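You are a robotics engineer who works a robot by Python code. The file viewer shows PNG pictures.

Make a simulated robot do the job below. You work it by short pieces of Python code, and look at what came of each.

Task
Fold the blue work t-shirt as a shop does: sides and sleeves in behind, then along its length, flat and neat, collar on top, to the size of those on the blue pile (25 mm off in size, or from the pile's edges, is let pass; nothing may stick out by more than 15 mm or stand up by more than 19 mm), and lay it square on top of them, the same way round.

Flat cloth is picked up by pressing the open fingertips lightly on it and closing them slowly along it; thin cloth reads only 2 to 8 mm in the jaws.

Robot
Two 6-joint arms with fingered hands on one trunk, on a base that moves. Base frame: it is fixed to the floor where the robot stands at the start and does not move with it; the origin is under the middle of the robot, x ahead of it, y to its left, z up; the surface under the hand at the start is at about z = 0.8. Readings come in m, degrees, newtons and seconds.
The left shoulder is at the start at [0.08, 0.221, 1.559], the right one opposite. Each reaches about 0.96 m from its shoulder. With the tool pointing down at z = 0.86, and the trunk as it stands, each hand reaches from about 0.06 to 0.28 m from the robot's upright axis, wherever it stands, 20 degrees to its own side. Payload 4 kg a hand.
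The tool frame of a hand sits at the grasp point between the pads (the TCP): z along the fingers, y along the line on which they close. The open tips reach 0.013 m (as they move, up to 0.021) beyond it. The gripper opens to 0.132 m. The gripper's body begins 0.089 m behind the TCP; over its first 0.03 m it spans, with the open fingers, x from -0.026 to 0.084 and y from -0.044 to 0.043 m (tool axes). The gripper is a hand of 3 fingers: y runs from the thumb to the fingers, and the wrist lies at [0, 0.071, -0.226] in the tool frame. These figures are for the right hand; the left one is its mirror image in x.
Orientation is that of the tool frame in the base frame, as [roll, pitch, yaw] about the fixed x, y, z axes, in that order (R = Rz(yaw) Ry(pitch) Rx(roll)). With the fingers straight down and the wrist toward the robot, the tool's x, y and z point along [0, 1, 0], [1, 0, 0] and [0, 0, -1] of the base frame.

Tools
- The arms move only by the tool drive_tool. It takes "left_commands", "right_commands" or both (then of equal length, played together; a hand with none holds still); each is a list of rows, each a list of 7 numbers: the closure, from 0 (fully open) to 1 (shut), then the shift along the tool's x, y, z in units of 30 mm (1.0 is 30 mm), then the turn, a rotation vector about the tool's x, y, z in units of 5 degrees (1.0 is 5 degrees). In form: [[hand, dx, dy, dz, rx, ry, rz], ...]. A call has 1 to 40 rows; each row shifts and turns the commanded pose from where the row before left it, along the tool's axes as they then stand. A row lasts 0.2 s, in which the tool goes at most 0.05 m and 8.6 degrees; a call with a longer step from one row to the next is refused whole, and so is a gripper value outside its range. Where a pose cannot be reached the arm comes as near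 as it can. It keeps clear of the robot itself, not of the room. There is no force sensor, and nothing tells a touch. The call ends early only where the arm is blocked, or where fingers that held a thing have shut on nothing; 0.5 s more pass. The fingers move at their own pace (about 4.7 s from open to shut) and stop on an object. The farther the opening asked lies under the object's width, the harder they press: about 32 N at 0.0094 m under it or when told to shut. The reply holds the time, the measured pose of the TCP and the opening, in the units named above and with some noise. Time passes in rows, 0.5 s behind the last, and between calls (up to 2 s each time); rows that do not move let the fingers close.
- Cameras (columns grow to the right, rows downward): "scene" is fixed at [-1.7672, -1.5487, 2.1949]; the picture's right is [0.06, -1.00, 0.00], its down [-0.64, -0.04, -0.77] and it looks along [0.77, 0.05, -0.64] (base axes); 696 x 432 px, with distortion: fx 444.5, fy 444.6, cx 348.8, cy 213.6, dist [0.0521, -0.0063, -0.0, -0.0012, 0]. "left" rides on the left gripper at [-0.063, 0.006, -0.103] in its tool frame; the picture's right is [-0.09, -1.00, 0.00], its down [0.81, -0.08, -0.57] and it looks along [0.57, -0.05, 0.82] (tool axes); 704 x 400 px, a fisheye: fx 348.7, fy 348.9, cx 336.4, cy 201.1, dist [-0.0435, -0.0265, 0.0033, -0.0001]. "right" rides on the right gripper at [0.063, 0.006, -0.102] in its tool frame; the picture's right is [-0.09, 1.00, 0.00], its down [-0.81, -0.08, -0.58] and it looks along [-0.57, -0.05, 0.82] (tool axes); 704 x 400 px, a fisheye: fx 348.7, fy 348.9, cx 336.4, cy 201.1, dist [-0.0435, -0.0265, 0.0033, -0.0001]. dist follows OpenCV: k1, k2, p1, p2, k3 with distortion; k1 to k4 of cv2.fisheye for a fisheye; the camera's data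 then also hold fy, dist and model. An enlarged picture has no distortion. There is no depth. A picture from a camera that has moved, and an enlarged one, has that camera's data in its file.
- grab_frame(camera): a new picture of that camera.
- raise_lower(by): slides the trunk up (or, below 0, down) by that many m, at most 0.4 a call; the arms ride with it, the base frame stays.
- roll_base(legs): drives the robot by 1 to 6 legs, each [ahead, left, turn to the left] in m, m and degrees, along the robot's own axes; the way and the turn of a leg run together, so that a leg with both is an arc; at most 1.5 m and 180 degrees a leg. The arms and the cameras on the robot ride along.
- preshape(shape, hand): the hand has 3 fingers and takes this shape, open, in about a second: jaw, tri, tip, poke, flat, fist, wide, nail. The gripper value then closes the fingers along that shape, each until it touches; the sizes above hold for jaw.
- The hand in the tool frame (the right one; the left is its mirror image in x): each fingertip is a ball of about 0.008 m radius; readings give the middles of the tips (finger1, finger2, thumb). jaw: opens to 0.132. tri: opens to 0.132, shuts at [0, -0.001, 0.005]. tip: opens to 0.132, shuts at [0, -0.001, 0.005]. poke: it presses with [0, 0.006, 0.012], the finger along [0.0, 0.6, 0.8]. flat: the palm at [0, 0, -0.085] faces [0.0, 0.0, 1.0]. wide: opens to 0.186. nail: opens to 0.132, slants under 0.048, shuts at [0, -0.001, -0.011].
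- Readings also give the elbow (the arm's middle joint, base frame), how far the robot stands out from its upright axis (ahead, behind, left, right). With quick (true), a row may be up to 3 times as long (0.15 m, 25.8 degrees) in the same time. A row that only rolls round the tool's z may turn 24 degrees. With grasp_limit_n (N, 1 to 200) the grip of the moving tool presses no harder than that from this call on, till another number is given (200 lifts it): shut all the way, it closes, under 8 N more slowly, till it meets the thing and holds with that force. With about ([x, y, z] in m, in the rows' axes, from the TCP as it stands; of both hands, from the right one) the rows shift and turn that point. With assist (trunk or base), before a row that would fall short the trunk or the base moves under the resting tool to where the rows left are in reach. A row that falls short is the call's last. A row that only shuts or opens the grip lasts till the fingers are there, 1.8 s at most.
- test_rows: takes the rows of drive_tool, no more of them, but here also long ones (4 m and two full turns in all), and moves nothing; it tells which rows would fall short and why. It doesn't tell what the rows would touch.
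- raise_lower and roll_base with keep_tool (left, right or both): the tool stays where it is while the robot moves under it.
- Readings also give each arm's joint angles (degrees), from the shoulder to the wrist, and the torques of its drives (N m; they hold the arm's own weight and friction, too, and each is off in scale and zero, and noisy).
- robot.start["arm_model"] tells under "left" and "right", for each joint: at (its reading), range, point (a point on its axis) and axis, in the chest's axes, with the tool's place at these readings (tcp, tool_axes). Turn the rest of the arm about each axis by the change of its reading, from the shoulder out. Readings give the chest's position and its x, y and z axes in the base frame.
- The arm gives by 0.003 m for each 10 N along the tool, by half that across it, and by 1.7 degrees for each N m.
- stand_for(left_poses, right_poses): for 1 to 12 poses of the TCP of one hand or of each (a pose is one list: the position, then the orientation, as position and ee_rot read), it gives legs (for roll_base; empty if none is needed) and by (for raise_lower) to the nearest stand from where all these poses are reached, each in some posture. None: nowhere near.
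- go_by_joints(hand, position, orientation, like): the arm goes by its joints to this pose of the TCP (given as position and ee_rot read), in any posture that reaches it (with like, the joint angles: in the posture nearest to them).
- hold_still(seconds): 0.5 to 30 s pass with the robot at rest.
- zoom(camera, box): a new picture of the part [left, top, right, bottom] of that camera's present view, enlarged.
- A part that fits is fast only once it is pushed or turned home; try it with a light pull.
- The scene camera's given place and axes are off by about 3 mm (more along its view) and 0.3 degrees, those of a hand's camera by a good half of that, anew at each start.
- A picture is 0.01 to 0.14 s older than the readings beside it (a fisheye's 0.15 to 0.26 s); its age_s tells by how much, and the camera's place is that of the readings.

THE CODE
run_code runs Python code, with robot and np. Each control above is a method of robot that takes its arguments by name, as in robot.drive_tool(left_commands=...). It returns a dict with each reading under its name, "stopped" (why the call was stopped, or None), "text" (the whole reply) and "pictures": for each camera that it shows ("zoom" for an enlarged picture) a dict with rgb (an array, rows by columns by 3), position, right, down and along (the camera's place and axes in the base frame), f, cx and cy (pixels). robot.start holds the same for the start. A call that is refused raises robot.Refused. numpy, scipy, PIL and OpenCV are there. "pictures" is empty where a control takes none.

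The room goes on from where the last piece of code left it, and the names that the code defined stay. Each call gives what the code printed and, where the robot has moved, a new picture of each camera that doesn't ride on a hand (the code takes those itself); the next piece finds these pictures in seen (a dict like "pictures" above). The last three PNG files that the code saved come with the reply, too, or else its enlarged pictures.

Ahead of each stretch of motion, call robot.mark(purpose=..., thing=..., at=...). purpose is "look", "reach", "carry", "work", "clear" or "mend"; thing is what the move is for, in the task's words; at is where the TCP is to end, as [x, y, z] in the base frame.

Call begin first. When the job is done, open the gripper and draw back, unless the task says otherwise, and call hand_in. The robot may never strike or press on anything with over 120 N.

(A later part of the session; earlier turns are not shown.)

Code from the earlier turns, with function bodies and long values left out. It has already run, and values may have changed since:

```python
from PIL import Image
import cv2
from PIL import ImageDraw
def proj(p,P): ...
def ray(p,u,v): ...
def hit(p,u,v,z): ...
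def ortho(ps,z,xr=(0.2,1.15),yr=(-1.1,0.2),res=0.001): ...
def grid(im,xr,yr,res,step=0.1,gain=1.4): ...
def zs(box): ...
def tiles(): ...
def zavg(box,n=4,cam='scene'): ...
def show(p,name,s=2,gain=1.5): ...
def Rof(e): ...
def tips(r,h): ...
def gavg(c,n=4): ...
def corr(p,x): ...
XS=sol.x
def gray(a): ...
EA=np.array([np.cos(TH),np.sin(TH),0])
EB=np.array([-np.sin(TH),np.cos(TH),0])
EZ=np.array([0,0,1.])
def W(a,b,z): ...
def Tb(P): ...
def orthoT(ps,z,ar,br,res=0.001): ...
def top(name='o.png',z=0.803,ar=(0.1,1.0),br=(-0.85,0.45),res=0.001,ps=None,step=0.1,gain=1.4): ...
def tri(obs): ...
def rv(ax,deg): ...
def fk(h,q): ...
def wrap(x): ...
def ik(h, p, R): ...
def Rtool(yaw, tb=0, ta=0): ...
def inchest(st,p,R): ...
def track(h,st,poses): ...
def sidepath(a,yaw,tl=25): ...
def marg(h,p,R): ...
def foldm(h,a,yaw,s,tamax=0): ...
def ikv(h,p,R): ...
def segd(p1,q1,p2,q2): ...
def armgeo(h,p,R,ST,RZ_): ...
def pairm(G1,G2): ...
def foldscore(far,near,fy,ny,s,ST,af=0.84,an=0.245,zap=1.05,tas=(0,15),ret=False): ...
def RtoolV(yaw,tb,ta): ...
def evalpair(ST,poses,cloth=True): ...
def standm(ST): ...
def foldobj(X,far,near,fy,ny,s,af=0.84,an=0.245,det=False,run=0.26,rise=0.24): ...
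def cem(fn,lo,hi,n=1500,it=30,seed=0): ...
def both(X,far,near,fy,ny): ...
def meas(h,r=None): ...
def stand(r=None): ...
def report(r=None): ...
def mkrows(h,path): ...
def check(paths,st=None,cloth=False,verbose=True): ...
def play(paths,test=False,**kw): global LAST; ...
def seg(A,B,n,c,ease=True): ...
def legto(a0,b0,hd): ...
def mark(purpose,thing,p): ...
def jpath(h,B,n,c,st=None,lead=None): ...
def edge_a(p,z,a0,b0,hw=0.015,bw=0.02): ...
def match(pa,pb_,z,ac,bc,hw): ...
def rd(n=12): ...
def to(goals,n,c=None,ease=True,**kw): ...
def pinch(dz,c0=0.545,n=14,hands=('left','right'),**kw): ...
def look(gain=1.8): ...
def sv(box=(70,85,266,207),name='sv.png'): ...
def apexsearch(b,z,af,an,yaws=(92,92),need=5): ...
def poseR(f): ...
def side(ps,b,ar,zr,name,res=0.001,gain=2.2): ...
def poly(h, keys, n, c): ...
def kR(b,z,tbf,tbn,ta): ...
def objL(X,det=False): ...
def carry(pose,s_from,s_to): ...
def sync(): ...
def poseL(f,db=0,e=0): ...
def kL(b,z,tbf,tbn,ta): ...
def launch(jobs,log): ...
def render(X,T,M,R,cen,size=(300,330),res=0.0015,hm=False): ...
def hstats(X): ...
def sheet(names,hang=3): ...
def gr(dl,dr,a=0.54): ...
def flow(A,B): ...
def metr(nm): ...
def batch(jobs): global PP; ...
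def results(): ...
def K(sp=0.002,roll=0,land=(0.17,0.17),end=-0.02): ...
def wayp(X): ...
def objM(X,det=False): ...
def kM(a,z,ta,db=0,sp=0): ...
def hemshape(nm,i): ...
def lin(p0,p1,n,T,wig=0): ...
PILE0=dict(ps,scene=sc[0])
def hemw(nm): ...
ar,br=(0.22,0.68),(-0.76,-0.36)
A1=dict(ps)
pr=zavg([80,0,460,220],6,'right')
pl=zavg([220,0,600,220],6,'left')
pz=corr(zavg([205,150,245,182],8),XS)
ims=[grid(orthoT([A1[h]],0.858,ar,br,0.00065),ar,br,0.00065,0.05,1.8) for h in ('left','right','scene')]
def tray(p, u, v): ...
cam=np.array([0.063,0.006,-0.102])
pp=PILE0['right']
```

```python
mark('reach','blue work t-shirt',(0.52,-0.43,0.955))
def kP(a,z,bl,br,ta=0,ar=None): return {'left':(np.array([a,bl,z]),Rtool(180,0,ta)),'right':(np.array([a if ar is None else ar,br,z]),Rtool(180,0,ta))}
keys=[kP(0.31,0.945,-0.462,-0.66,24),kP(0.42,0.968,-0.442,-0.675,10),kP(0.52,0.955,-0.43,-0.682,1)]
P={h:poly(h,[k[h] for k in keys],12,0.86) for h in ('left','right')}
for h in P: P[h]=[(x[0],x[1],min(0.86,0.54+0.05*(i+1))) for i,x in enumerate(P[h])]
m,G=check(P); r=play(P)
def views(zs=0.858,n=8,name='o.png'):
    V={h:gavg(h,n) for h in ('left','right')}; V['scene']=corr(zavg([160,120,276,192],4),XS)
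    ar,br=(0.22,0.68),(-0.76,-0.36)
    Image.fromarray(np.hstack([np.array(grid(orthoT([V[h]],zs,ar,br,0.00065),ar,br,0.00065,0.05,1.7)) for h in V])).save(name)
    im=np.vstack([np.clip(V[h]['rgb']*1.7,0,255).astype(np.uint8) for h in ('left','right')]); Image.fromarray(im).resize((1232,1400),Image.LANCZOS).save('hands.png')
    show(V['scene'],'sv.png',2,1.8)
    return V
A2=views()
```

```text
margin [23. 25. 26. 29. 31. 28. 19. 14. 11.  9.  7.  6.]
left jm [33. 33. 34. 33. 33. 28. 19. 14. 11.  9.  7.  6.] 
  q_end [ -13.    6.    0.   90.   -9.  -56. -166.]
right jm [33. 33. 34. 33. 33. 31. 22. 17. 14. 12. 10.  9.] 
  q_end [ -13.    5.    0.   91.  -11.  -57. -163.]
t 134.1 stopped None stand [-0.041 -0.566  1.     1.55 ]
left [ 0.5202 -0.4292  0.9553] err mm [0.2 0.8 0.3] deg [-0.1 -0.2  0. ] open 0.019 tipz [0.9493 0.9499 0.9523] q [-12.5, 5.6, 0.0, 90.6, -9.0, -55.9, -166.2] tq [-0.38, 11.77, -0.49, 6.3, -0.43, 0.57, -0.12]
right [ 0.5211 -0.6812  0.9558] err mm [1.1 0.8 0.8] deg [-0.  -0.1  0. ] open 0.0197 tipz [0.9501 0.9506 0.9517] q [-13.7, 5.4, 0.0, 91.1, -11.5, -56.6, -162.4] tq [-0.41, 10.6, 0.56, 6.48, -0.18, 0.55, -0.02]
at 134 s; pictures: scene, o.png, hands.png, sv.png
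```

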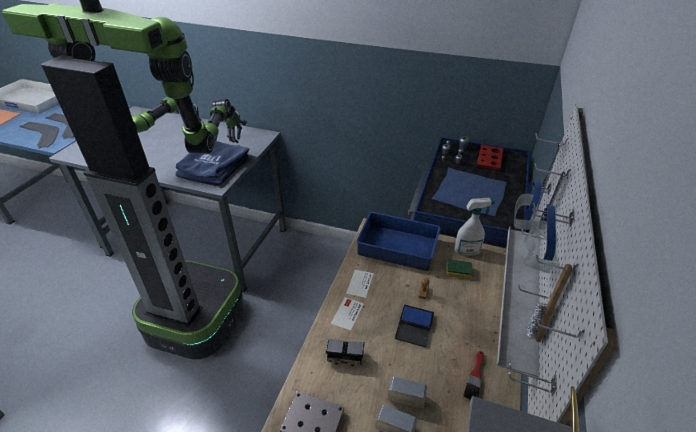

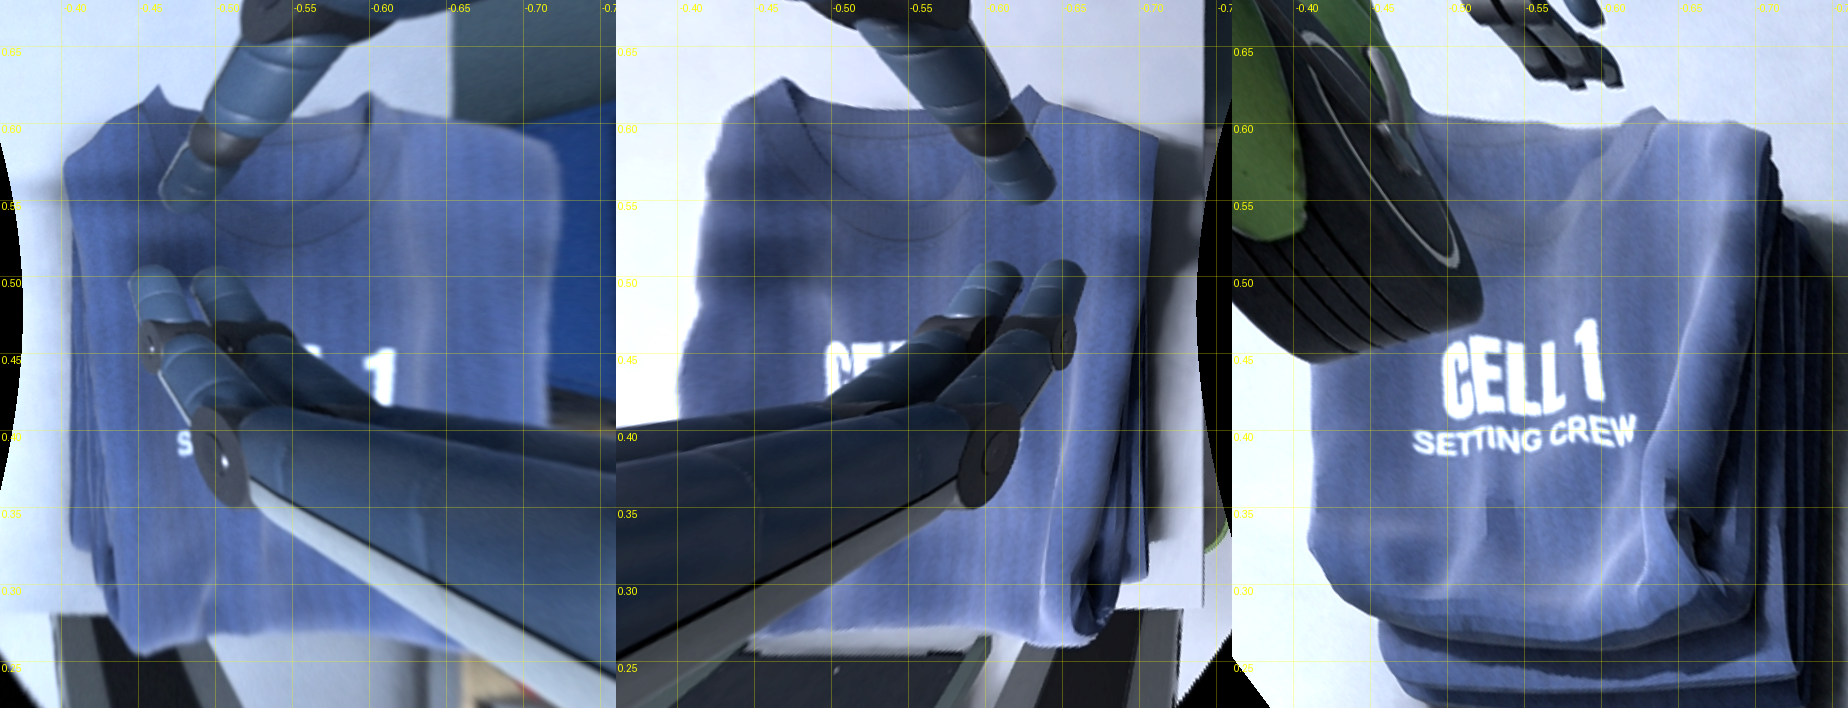

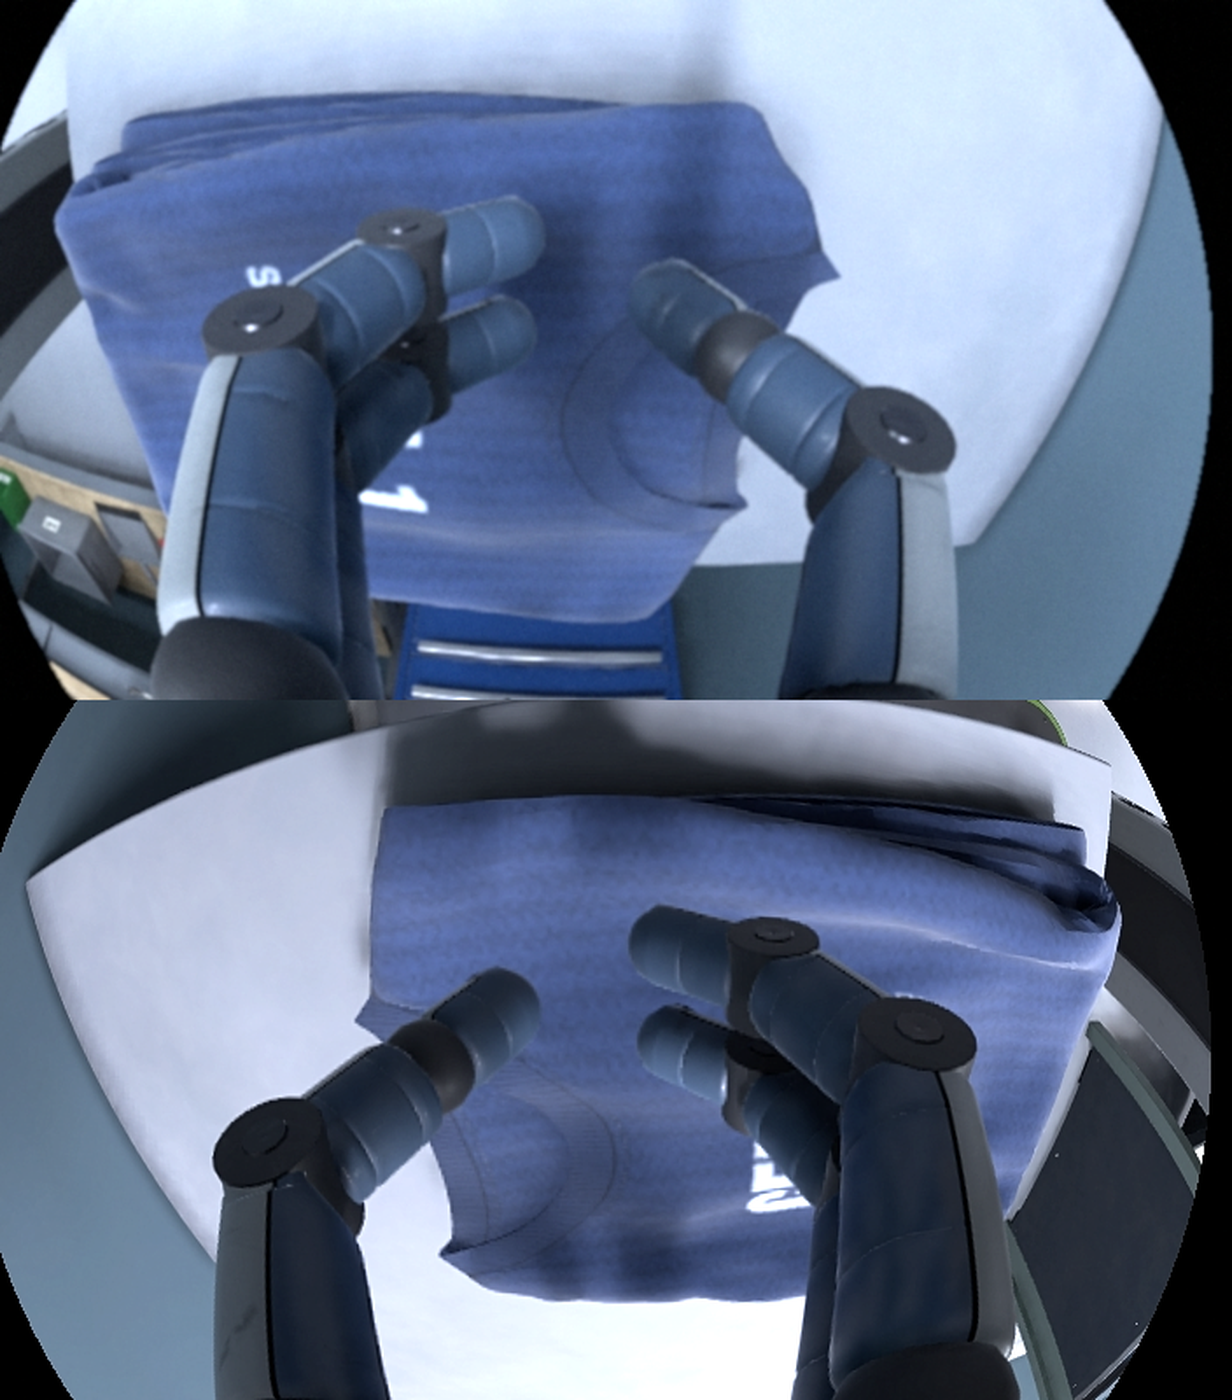

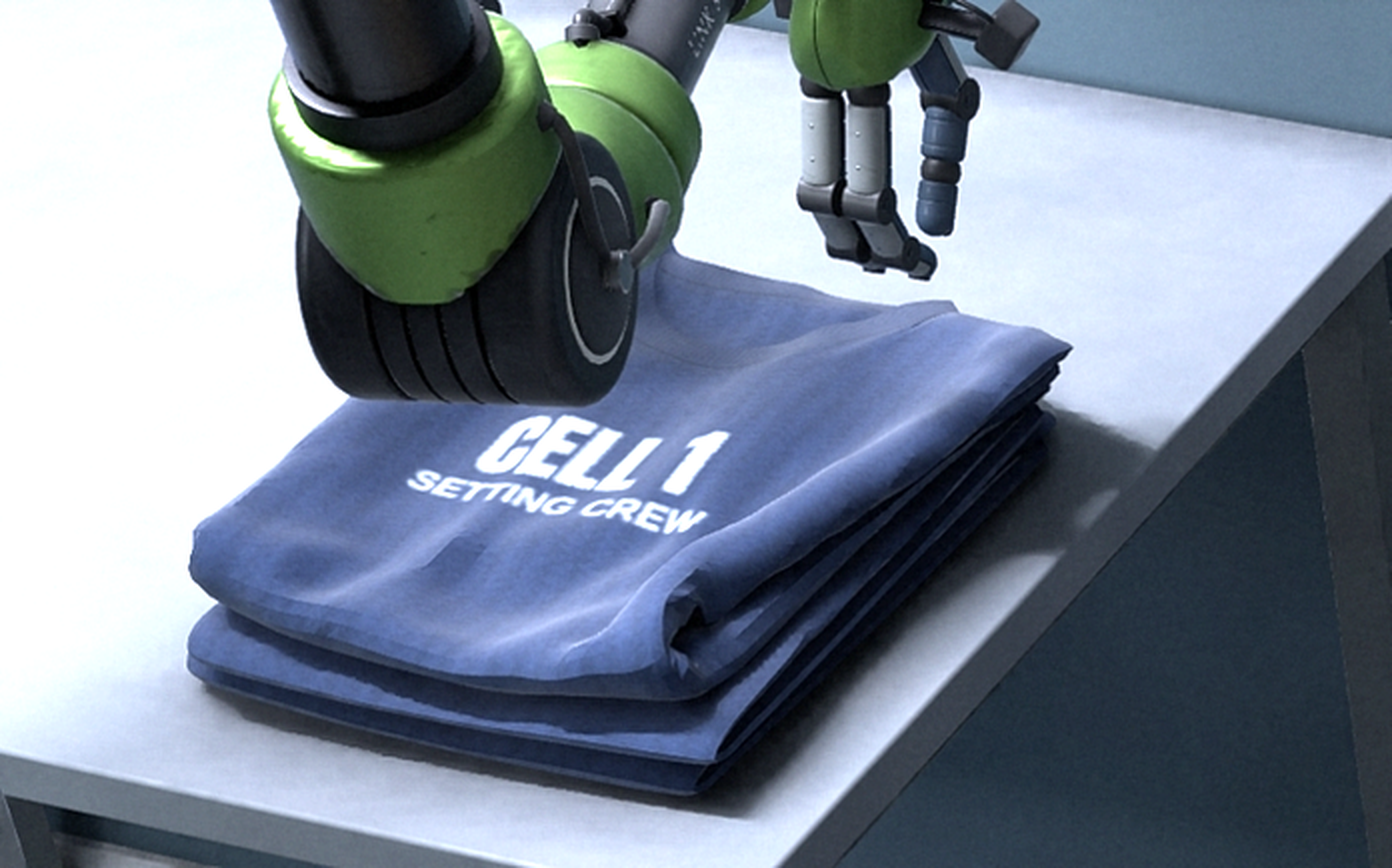

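```python
from scipy import ndimage as ndi
def handmask(p,h):
    # True where usable; crude polygons over the fingers (hands.png coordinates / 1.75)
    m=np.ones(p['rgb'].shape[:2],np.uint8)
    return m
def sweep(views,pairs,ar=(0.25,0.65),br=(-0.73,-0.39),res=0.001,zs=np.arange(0.825,0.90,0.001),win=9,hp=4,masks=None):
    xs=np.arange(ar[1],ar[0],-res); ys=np.arange(br[1],br[0],-res); A,B=np.meshgrid(xs,ys,indexing='ij')
    G={k:np.log(v['rgb'].astype(np.float32).mean(2)+5) for k,v in views.items()}
    S=np.zeros((len(pairs),len(zs))+A.shape,np.float32)
    for iz,z in enumerate(zs):
        P=A[...,None]*EA+B[...,None]*EB+z*EZ; I={}; W={}
        for k,v in views.items():
            uv=proj(v,P).astype(np.float32); im=cv2.remap(G[k],uv[...,0],uv[...,1],cv2.INTER_CUBIC)
            mk=np.ones(G[k].shape,np.float32) if not masks or k not in masks else masks[k].astype(np.float32)
            W[k]=cv2.remap(mk,uv[...,0],uv[...,1],cv2.INTER_NEAREST)
            im=cv2.GaussianBlur(im,(0,0),0.9); im=im-cv2.GaussianBlur(im,(0,0),hp); s=np.sqrt(cv2.GaussianBlur(im*im,(0,0),4))+0.002; I[k]=im/s*W[k]
        for ip,(k1,k2) in enumerate(pairs):
            S[ip,iz]=cv2.GaussianBlur(I[k1]*I[k2],(0,0),win*0.6)
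    return S,zs,ar,br
def hmap(S,zs,ar,br,name='h.png',res=0.001,thr=0.25,lo=0.835,hi=0.89):
    T=S.sum(0)/1.0; k=T.argmax(0); Z=zs[k]; c=T.max(0)
    col=cv2.applyColorMap(np.clip((Z-lo)/(hi-lo)*255,0,255).astype(np.uint8),cv2.COLORMAP_TURBO)[...,::-1].copy(); col[c<thr]=0
    col=cv2.resize(col,None,fx=2,fy=2,interpolation=cv2.INTER_NEAREST)
    I=grid(col,ar,br,res/2,0.05,1.0); d=ImageDraw.Draw(I)
    for i in range(15,Z.shape[0],25):
        for j in range(12,Z.shape[1],20):
            if c[i,j]>=thr: d.text((2*j-8,2*i-5),'%d'%round((Z[i,j]-0.8)*1000),fill=(255,255,255))
    return I,Z,c
VV={'l1':A1['left'],'r1':A1['right'],'l2':A2['left'],'r2':A2['right'],'s':A2['scene']}
pairs=[('l1','l2'),('r1','r2'),('l2','r2'),('l1','r1'),('r2','s'),('r1','s')]
S,zs,ar,br=sweep(VV,pairs)
ims=[np.array(hmap(S[i:i+1],zs,ar,br,thr=0.35)[0]) for i in range(6)]
Image.fromarray(np.vstack([np.hstack(ims[:3]),np.hstack(ims[3:])])).resize((1836,1440)).save('h.png')
```

```text
at 134 s; pictures: h.png
```

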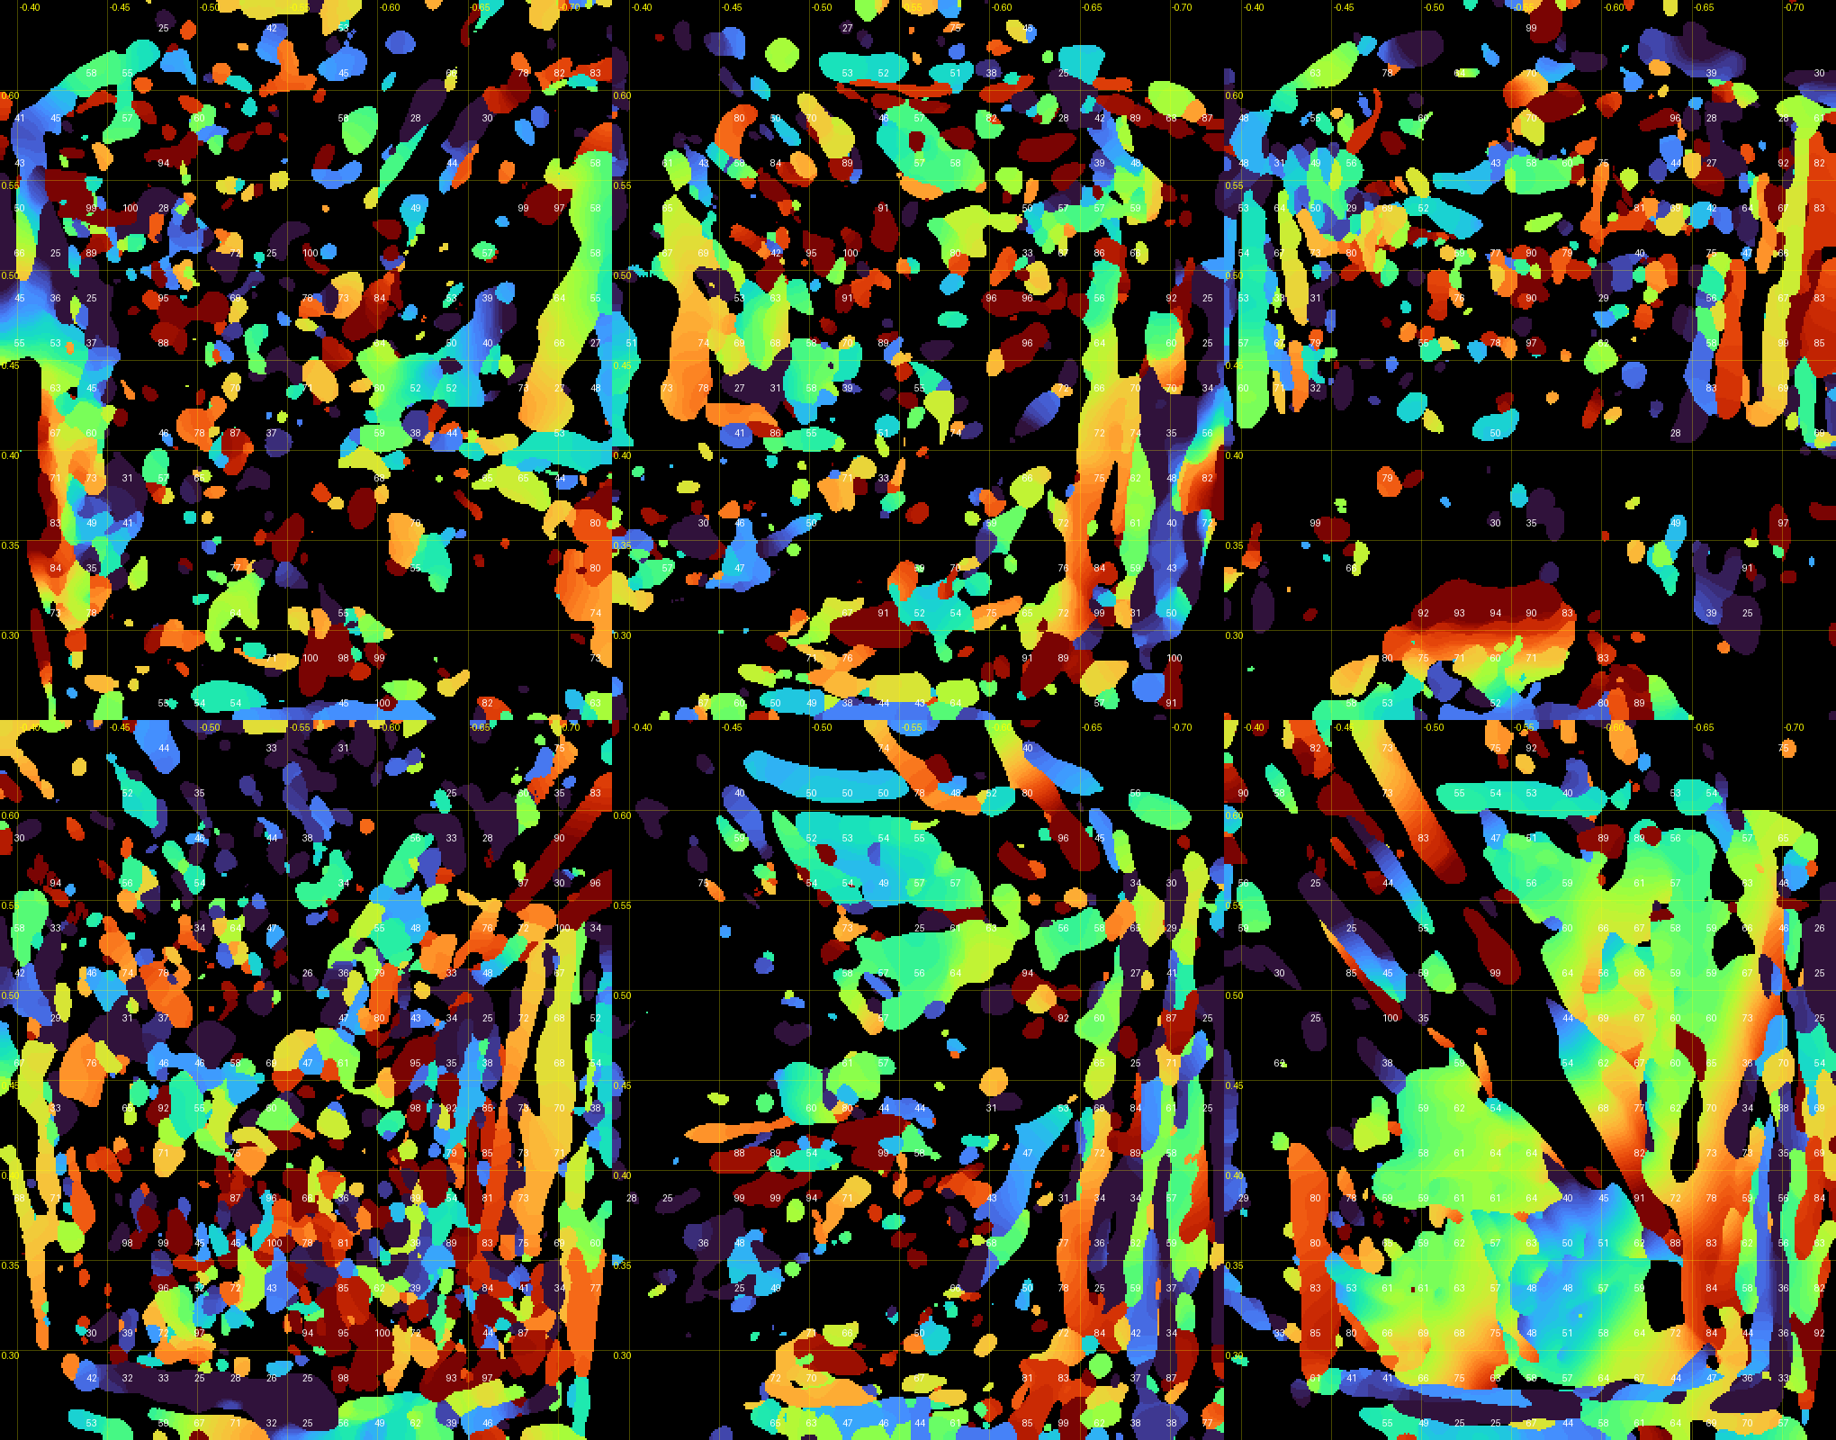

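```python
mark('work','blue work t-shirt',(0.465,-0.434,0.860))
keys=[kP(0.475,0.91,-0.434,-0.676),kP(0.465,0.885,-0.434,-0.676),kP(0.465,0.860,-0.434,-0.678)]
P={h:poly(h,[k[h] for k in keys],8,0.86) for h in ('left','right')}
m,G=check(P); r=play(P)
B1=views()
```

```text
margin [ 7.  7.  8.  9. 10. 11. 12. 13.]
left jm [ 7.  7.  8.  9. 10. 11. 12. 13.] 
  q_end [ -15.   -0.    0.   81.  -13.  -43. -159.]
right jm [10. 11. 12. 13. 15. 16. 16. 17.] 
  q_end [ -16.   -1.    0.   81.  -16.  -44. -155.]
t 136.2 stopped None stand [-0.041 -0.566  1.     1.55 ]
left [ 0.4657 -0.4342  0.861 ] err mm [ 0.7 -0.2  1. ] deg [-0. -0.  0.] open 0.0192 tipz [0.8554 0.8559 0.8576] q [-14.7, 0.2, 0.0, 81.2, -12.9, -42.9, -159.8] tq [-0.81, 8.43, -0.33, 4.62, -0.54, 0.51, -0.08]
right [ 0.4665 -0.6773  0.8618] err mm [1.5 0.7 1.8] deg [ 0.1 -0.   0. ] open 0.0197 tipz [0.8564 0.8569 0.8573] q [-16.2, 0.0, 0.0, 81.6, -15.8, -44.0, -155.1] tq [0.02, 6.91, 0.29, 4.01, 0.04, 0.35, 0.01]
at 136 s; pictures: scene, o.png, hands.png, sv.png
```

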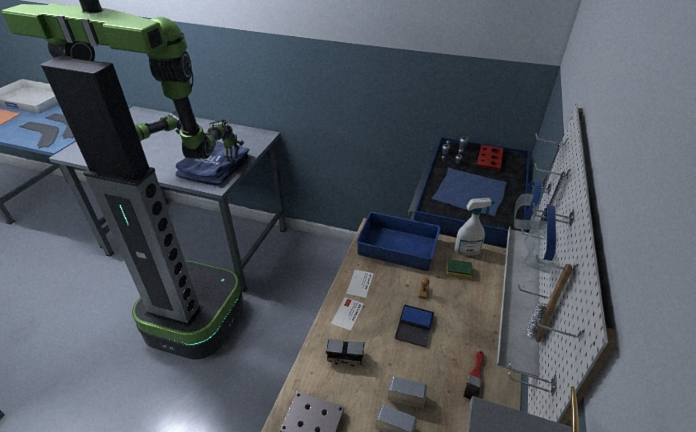

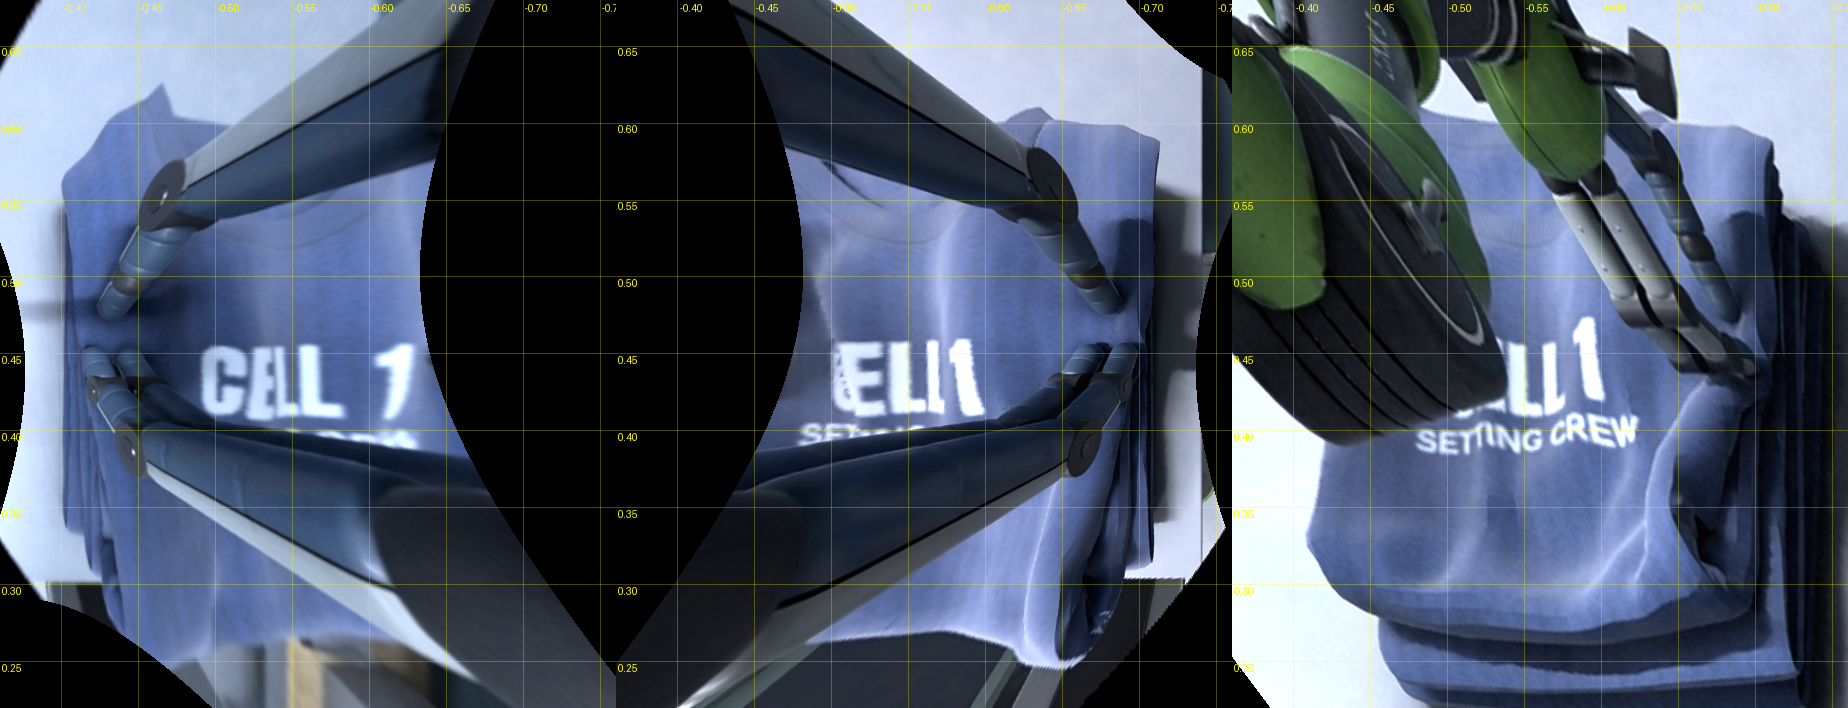

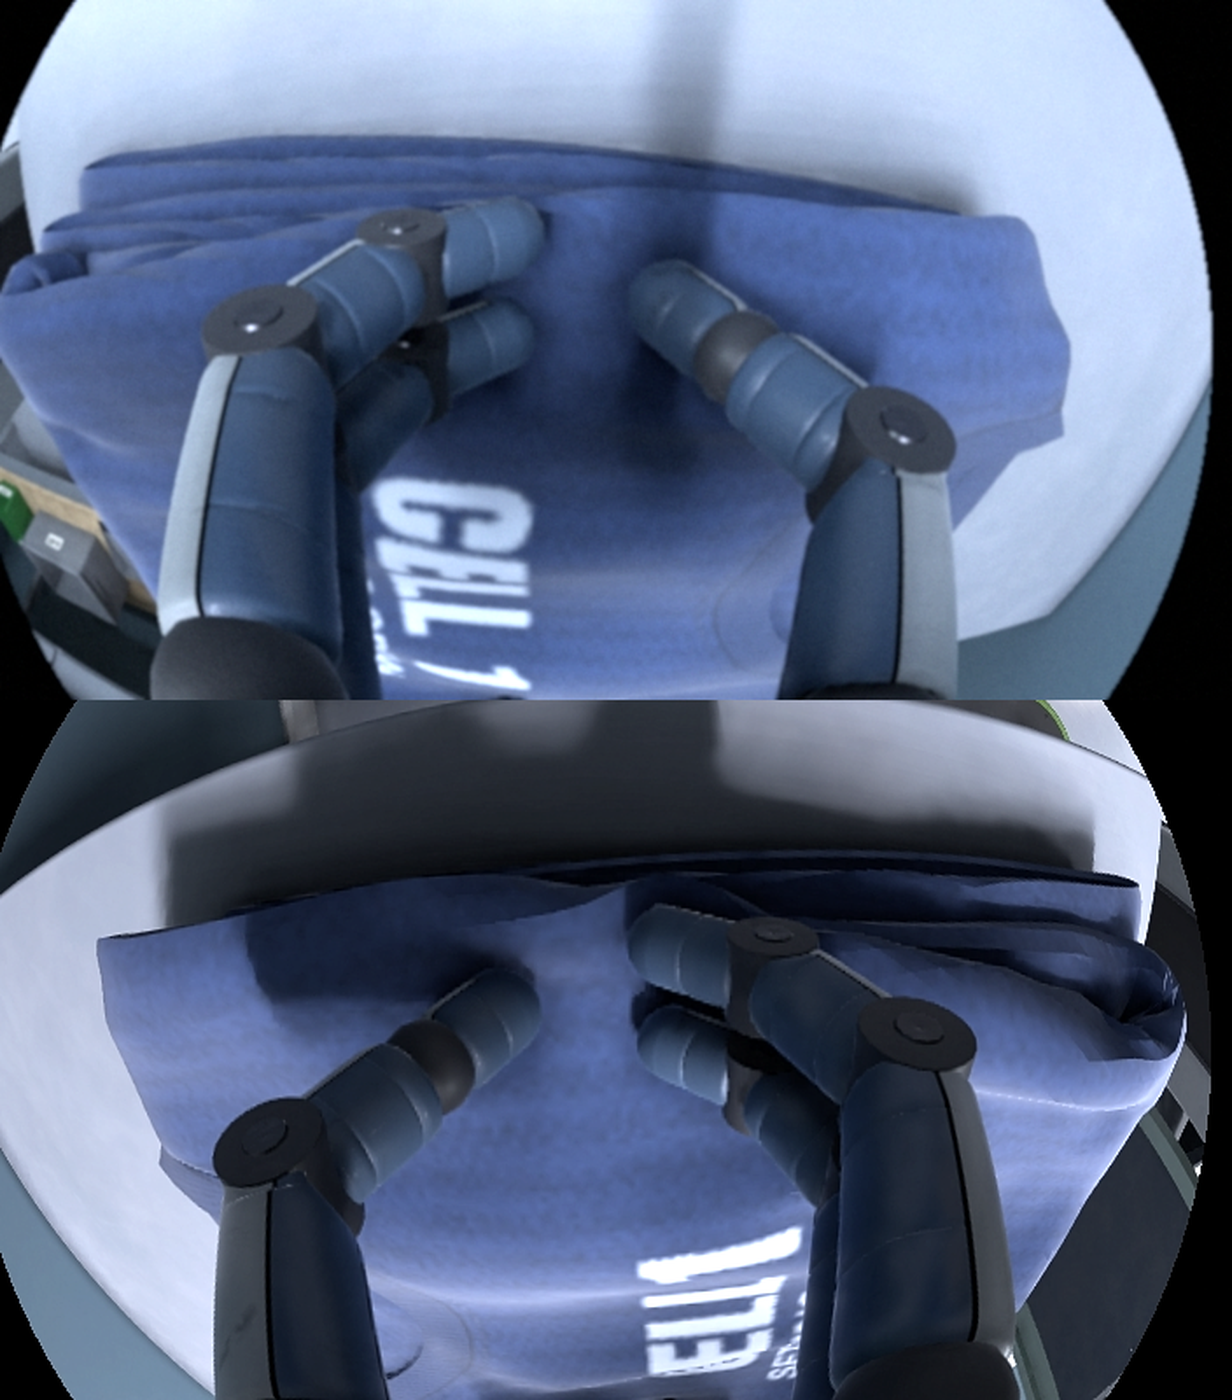

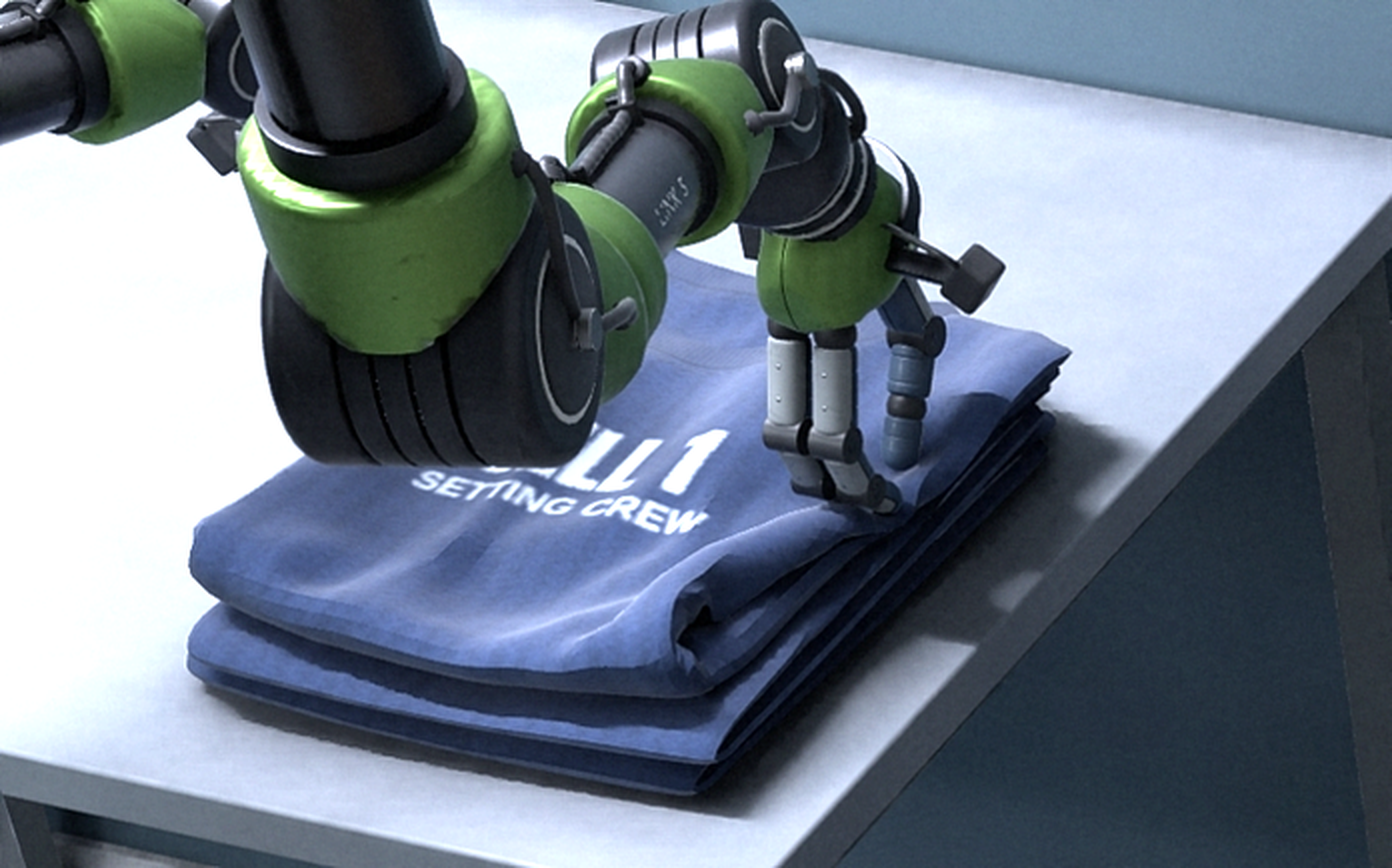

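```python
mark('work','blue work t-shirt',(0.40,-0.438,0.860))
keys=[kP(0.465,0.89,-0.434,-0.678),kP(0.44,0.908,-0.436,-0.675),kP(0.405,0.908,-0.438,-0.671)]
P={h:poly(h,[k[h] for k in keys],5,0.86) for h in ('left','right')}
r=play(P)
B2=views()
```

```text
t 137.8 stopped None stand [-0.041 -0.566  1.     1.55 ]
left [ 0.4062 -0.4374  0.9073] err mm [ 1.2  0.6 -0.7] deg [-0. -0.  0.] open 0.0178 tipz [0.9017 0.9022 0.902 ] q [-17.9, -9.7, 0.0, 99.3, -13.9, -51.5, -158.2] tq [-1.04, 5.72, -0.69, 6.16, -0.55, 0.54, -0.04]
right [ 0.4068 -0.6699  0.9077] err mm [ 1.8  1.1 -0.3] deg [0.1 0.1 0. ] open 0.0204 tipz [0.9035 0.9029 0.9037] q [-20.6, -9.5, 0.0, 99.1, -17.2, -52.9, -152.4] tq [-0.21, 6.03, 0.91, 6.81, -0.14, 0.35, -0.02]
at 138 s; pictures: scene, o.png, hands.png, sv.png
```

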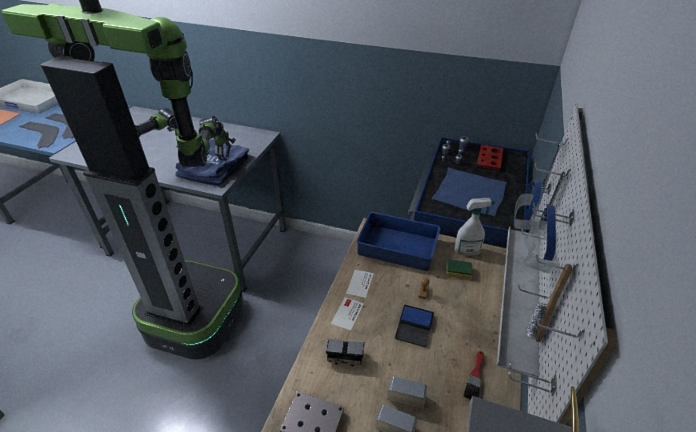

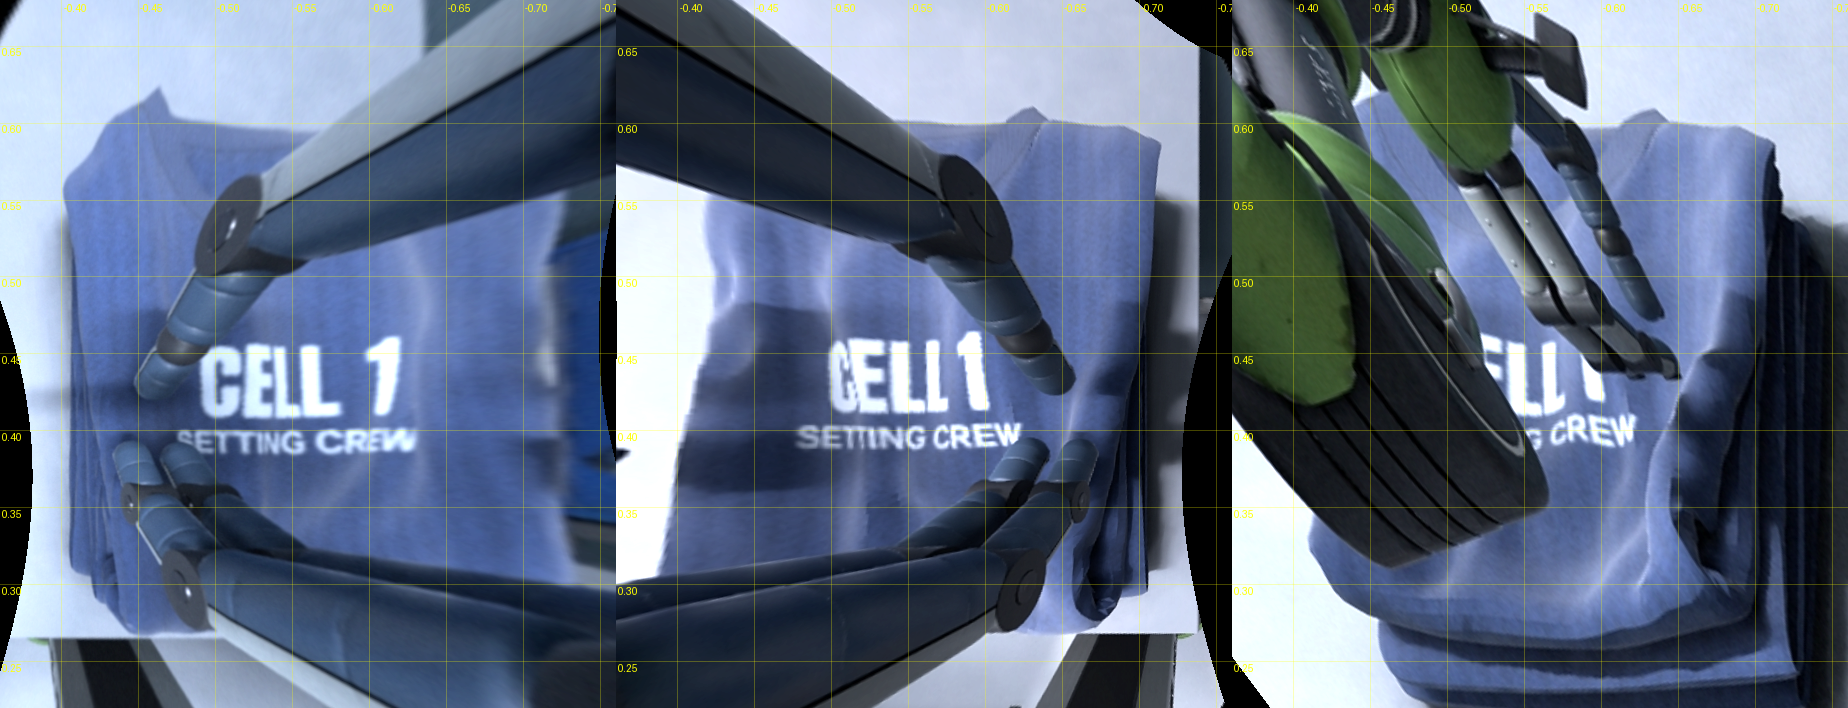

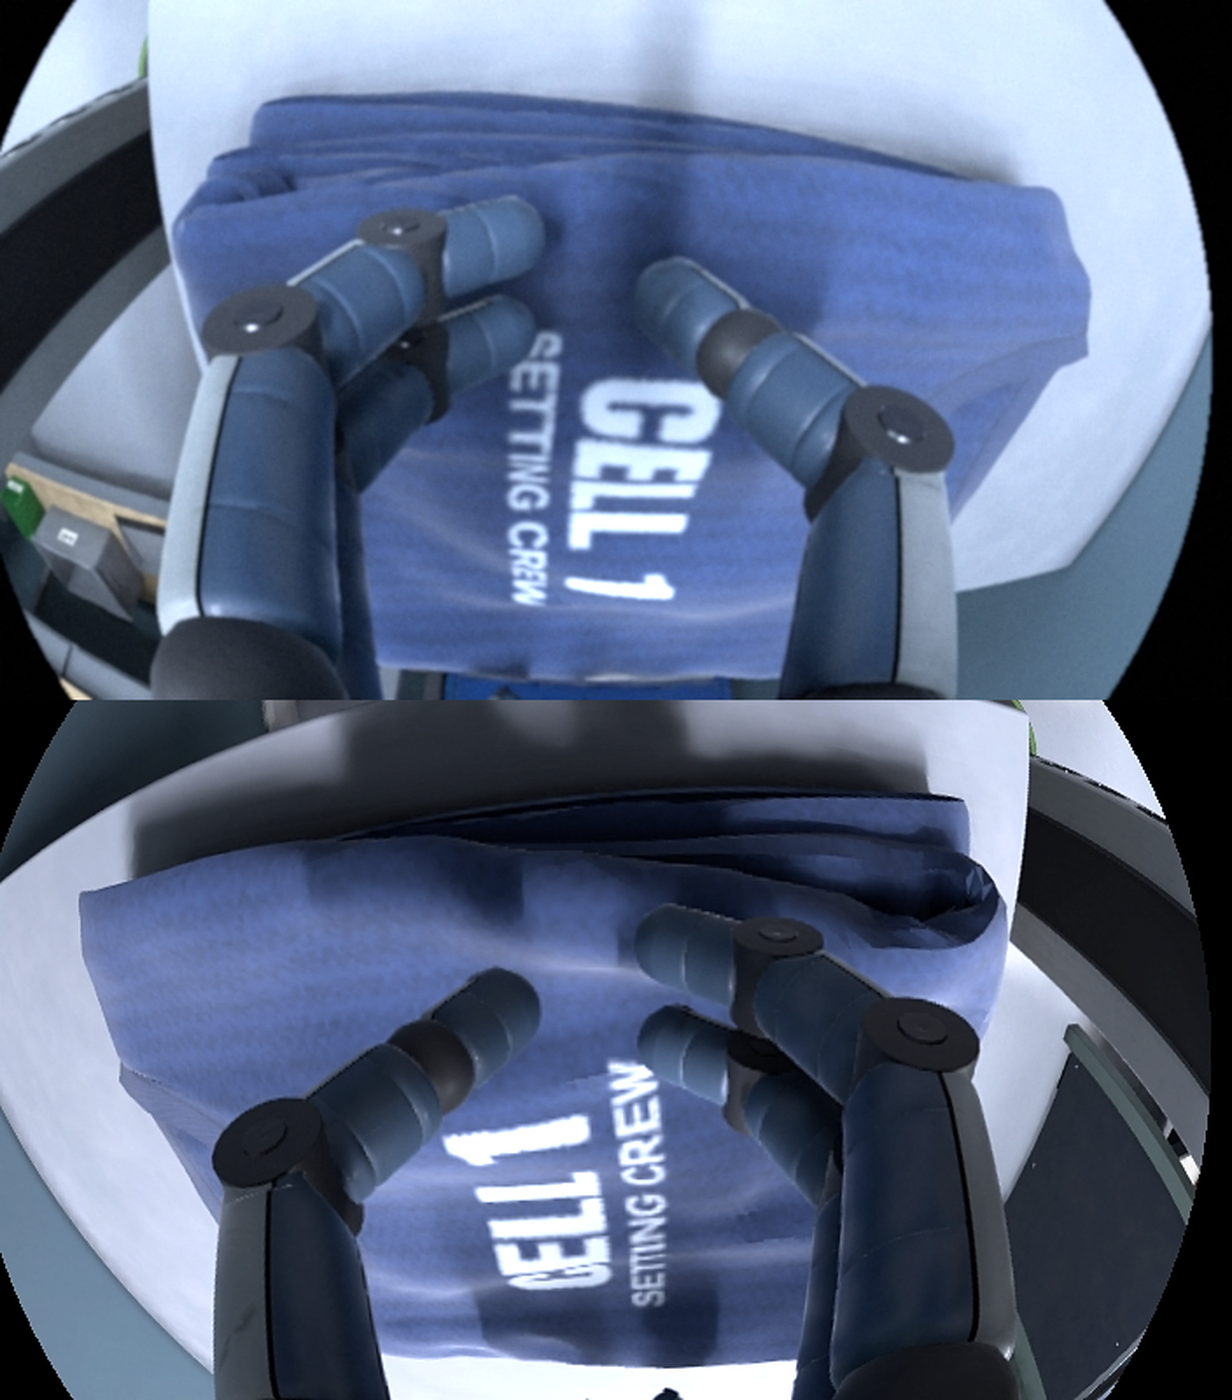

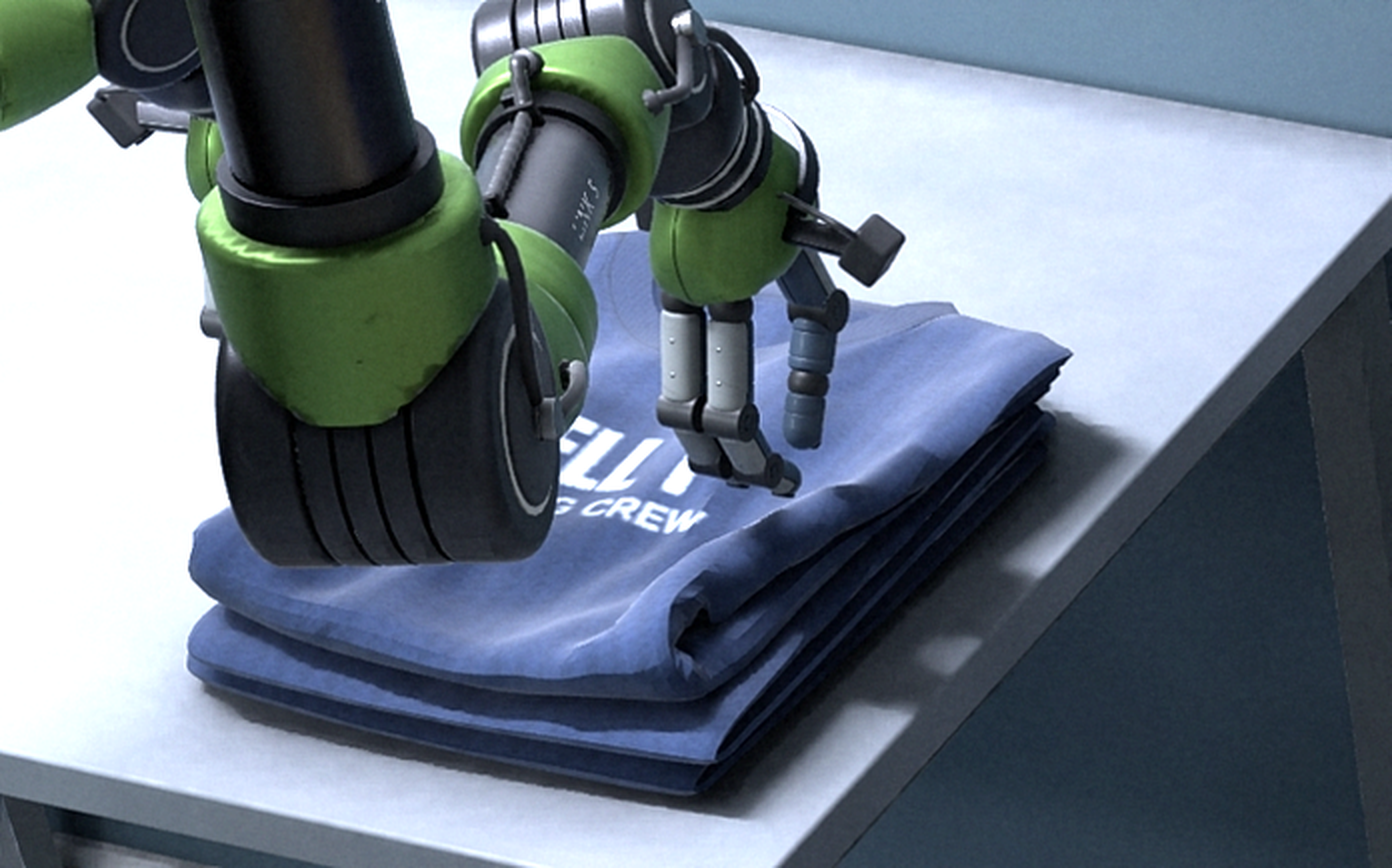

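```python
def zshow(cam,box,name,n=10,gam=0.6,gain=1.0,s=2):
    p=zavg(box,1,cam); p['rgb']=np.mean([robot.zoom(camera=cam,box=box)['pictures']['zoom']['rgb'] for _ in range(n)],0)
    g=p['rgb']; hi=np.percentile(g[...,2],70)*1.6/gain
    im=np.clip((g/hi)**gam*255,0,255).astype(np.uint8); Image.fromarray(im).resize((int(im.shape[1]*s),int(im.shape[0]*s)),Image.LANCZOS).save(name)
    p['rgb']=g.astype(np.uint8); return p
zr=zshow('right',[400,30,600,190],'r.png',gam=0.7)
zl=zshow('left',[90,40,290,170],'l.png',gam=1.2)
zs_=corr(zshow('scene',[208,145,254,180],'s.png',gam=0.7),XS)
```

```text
at 138 s; pictures: r.png, l.png, s.png
```

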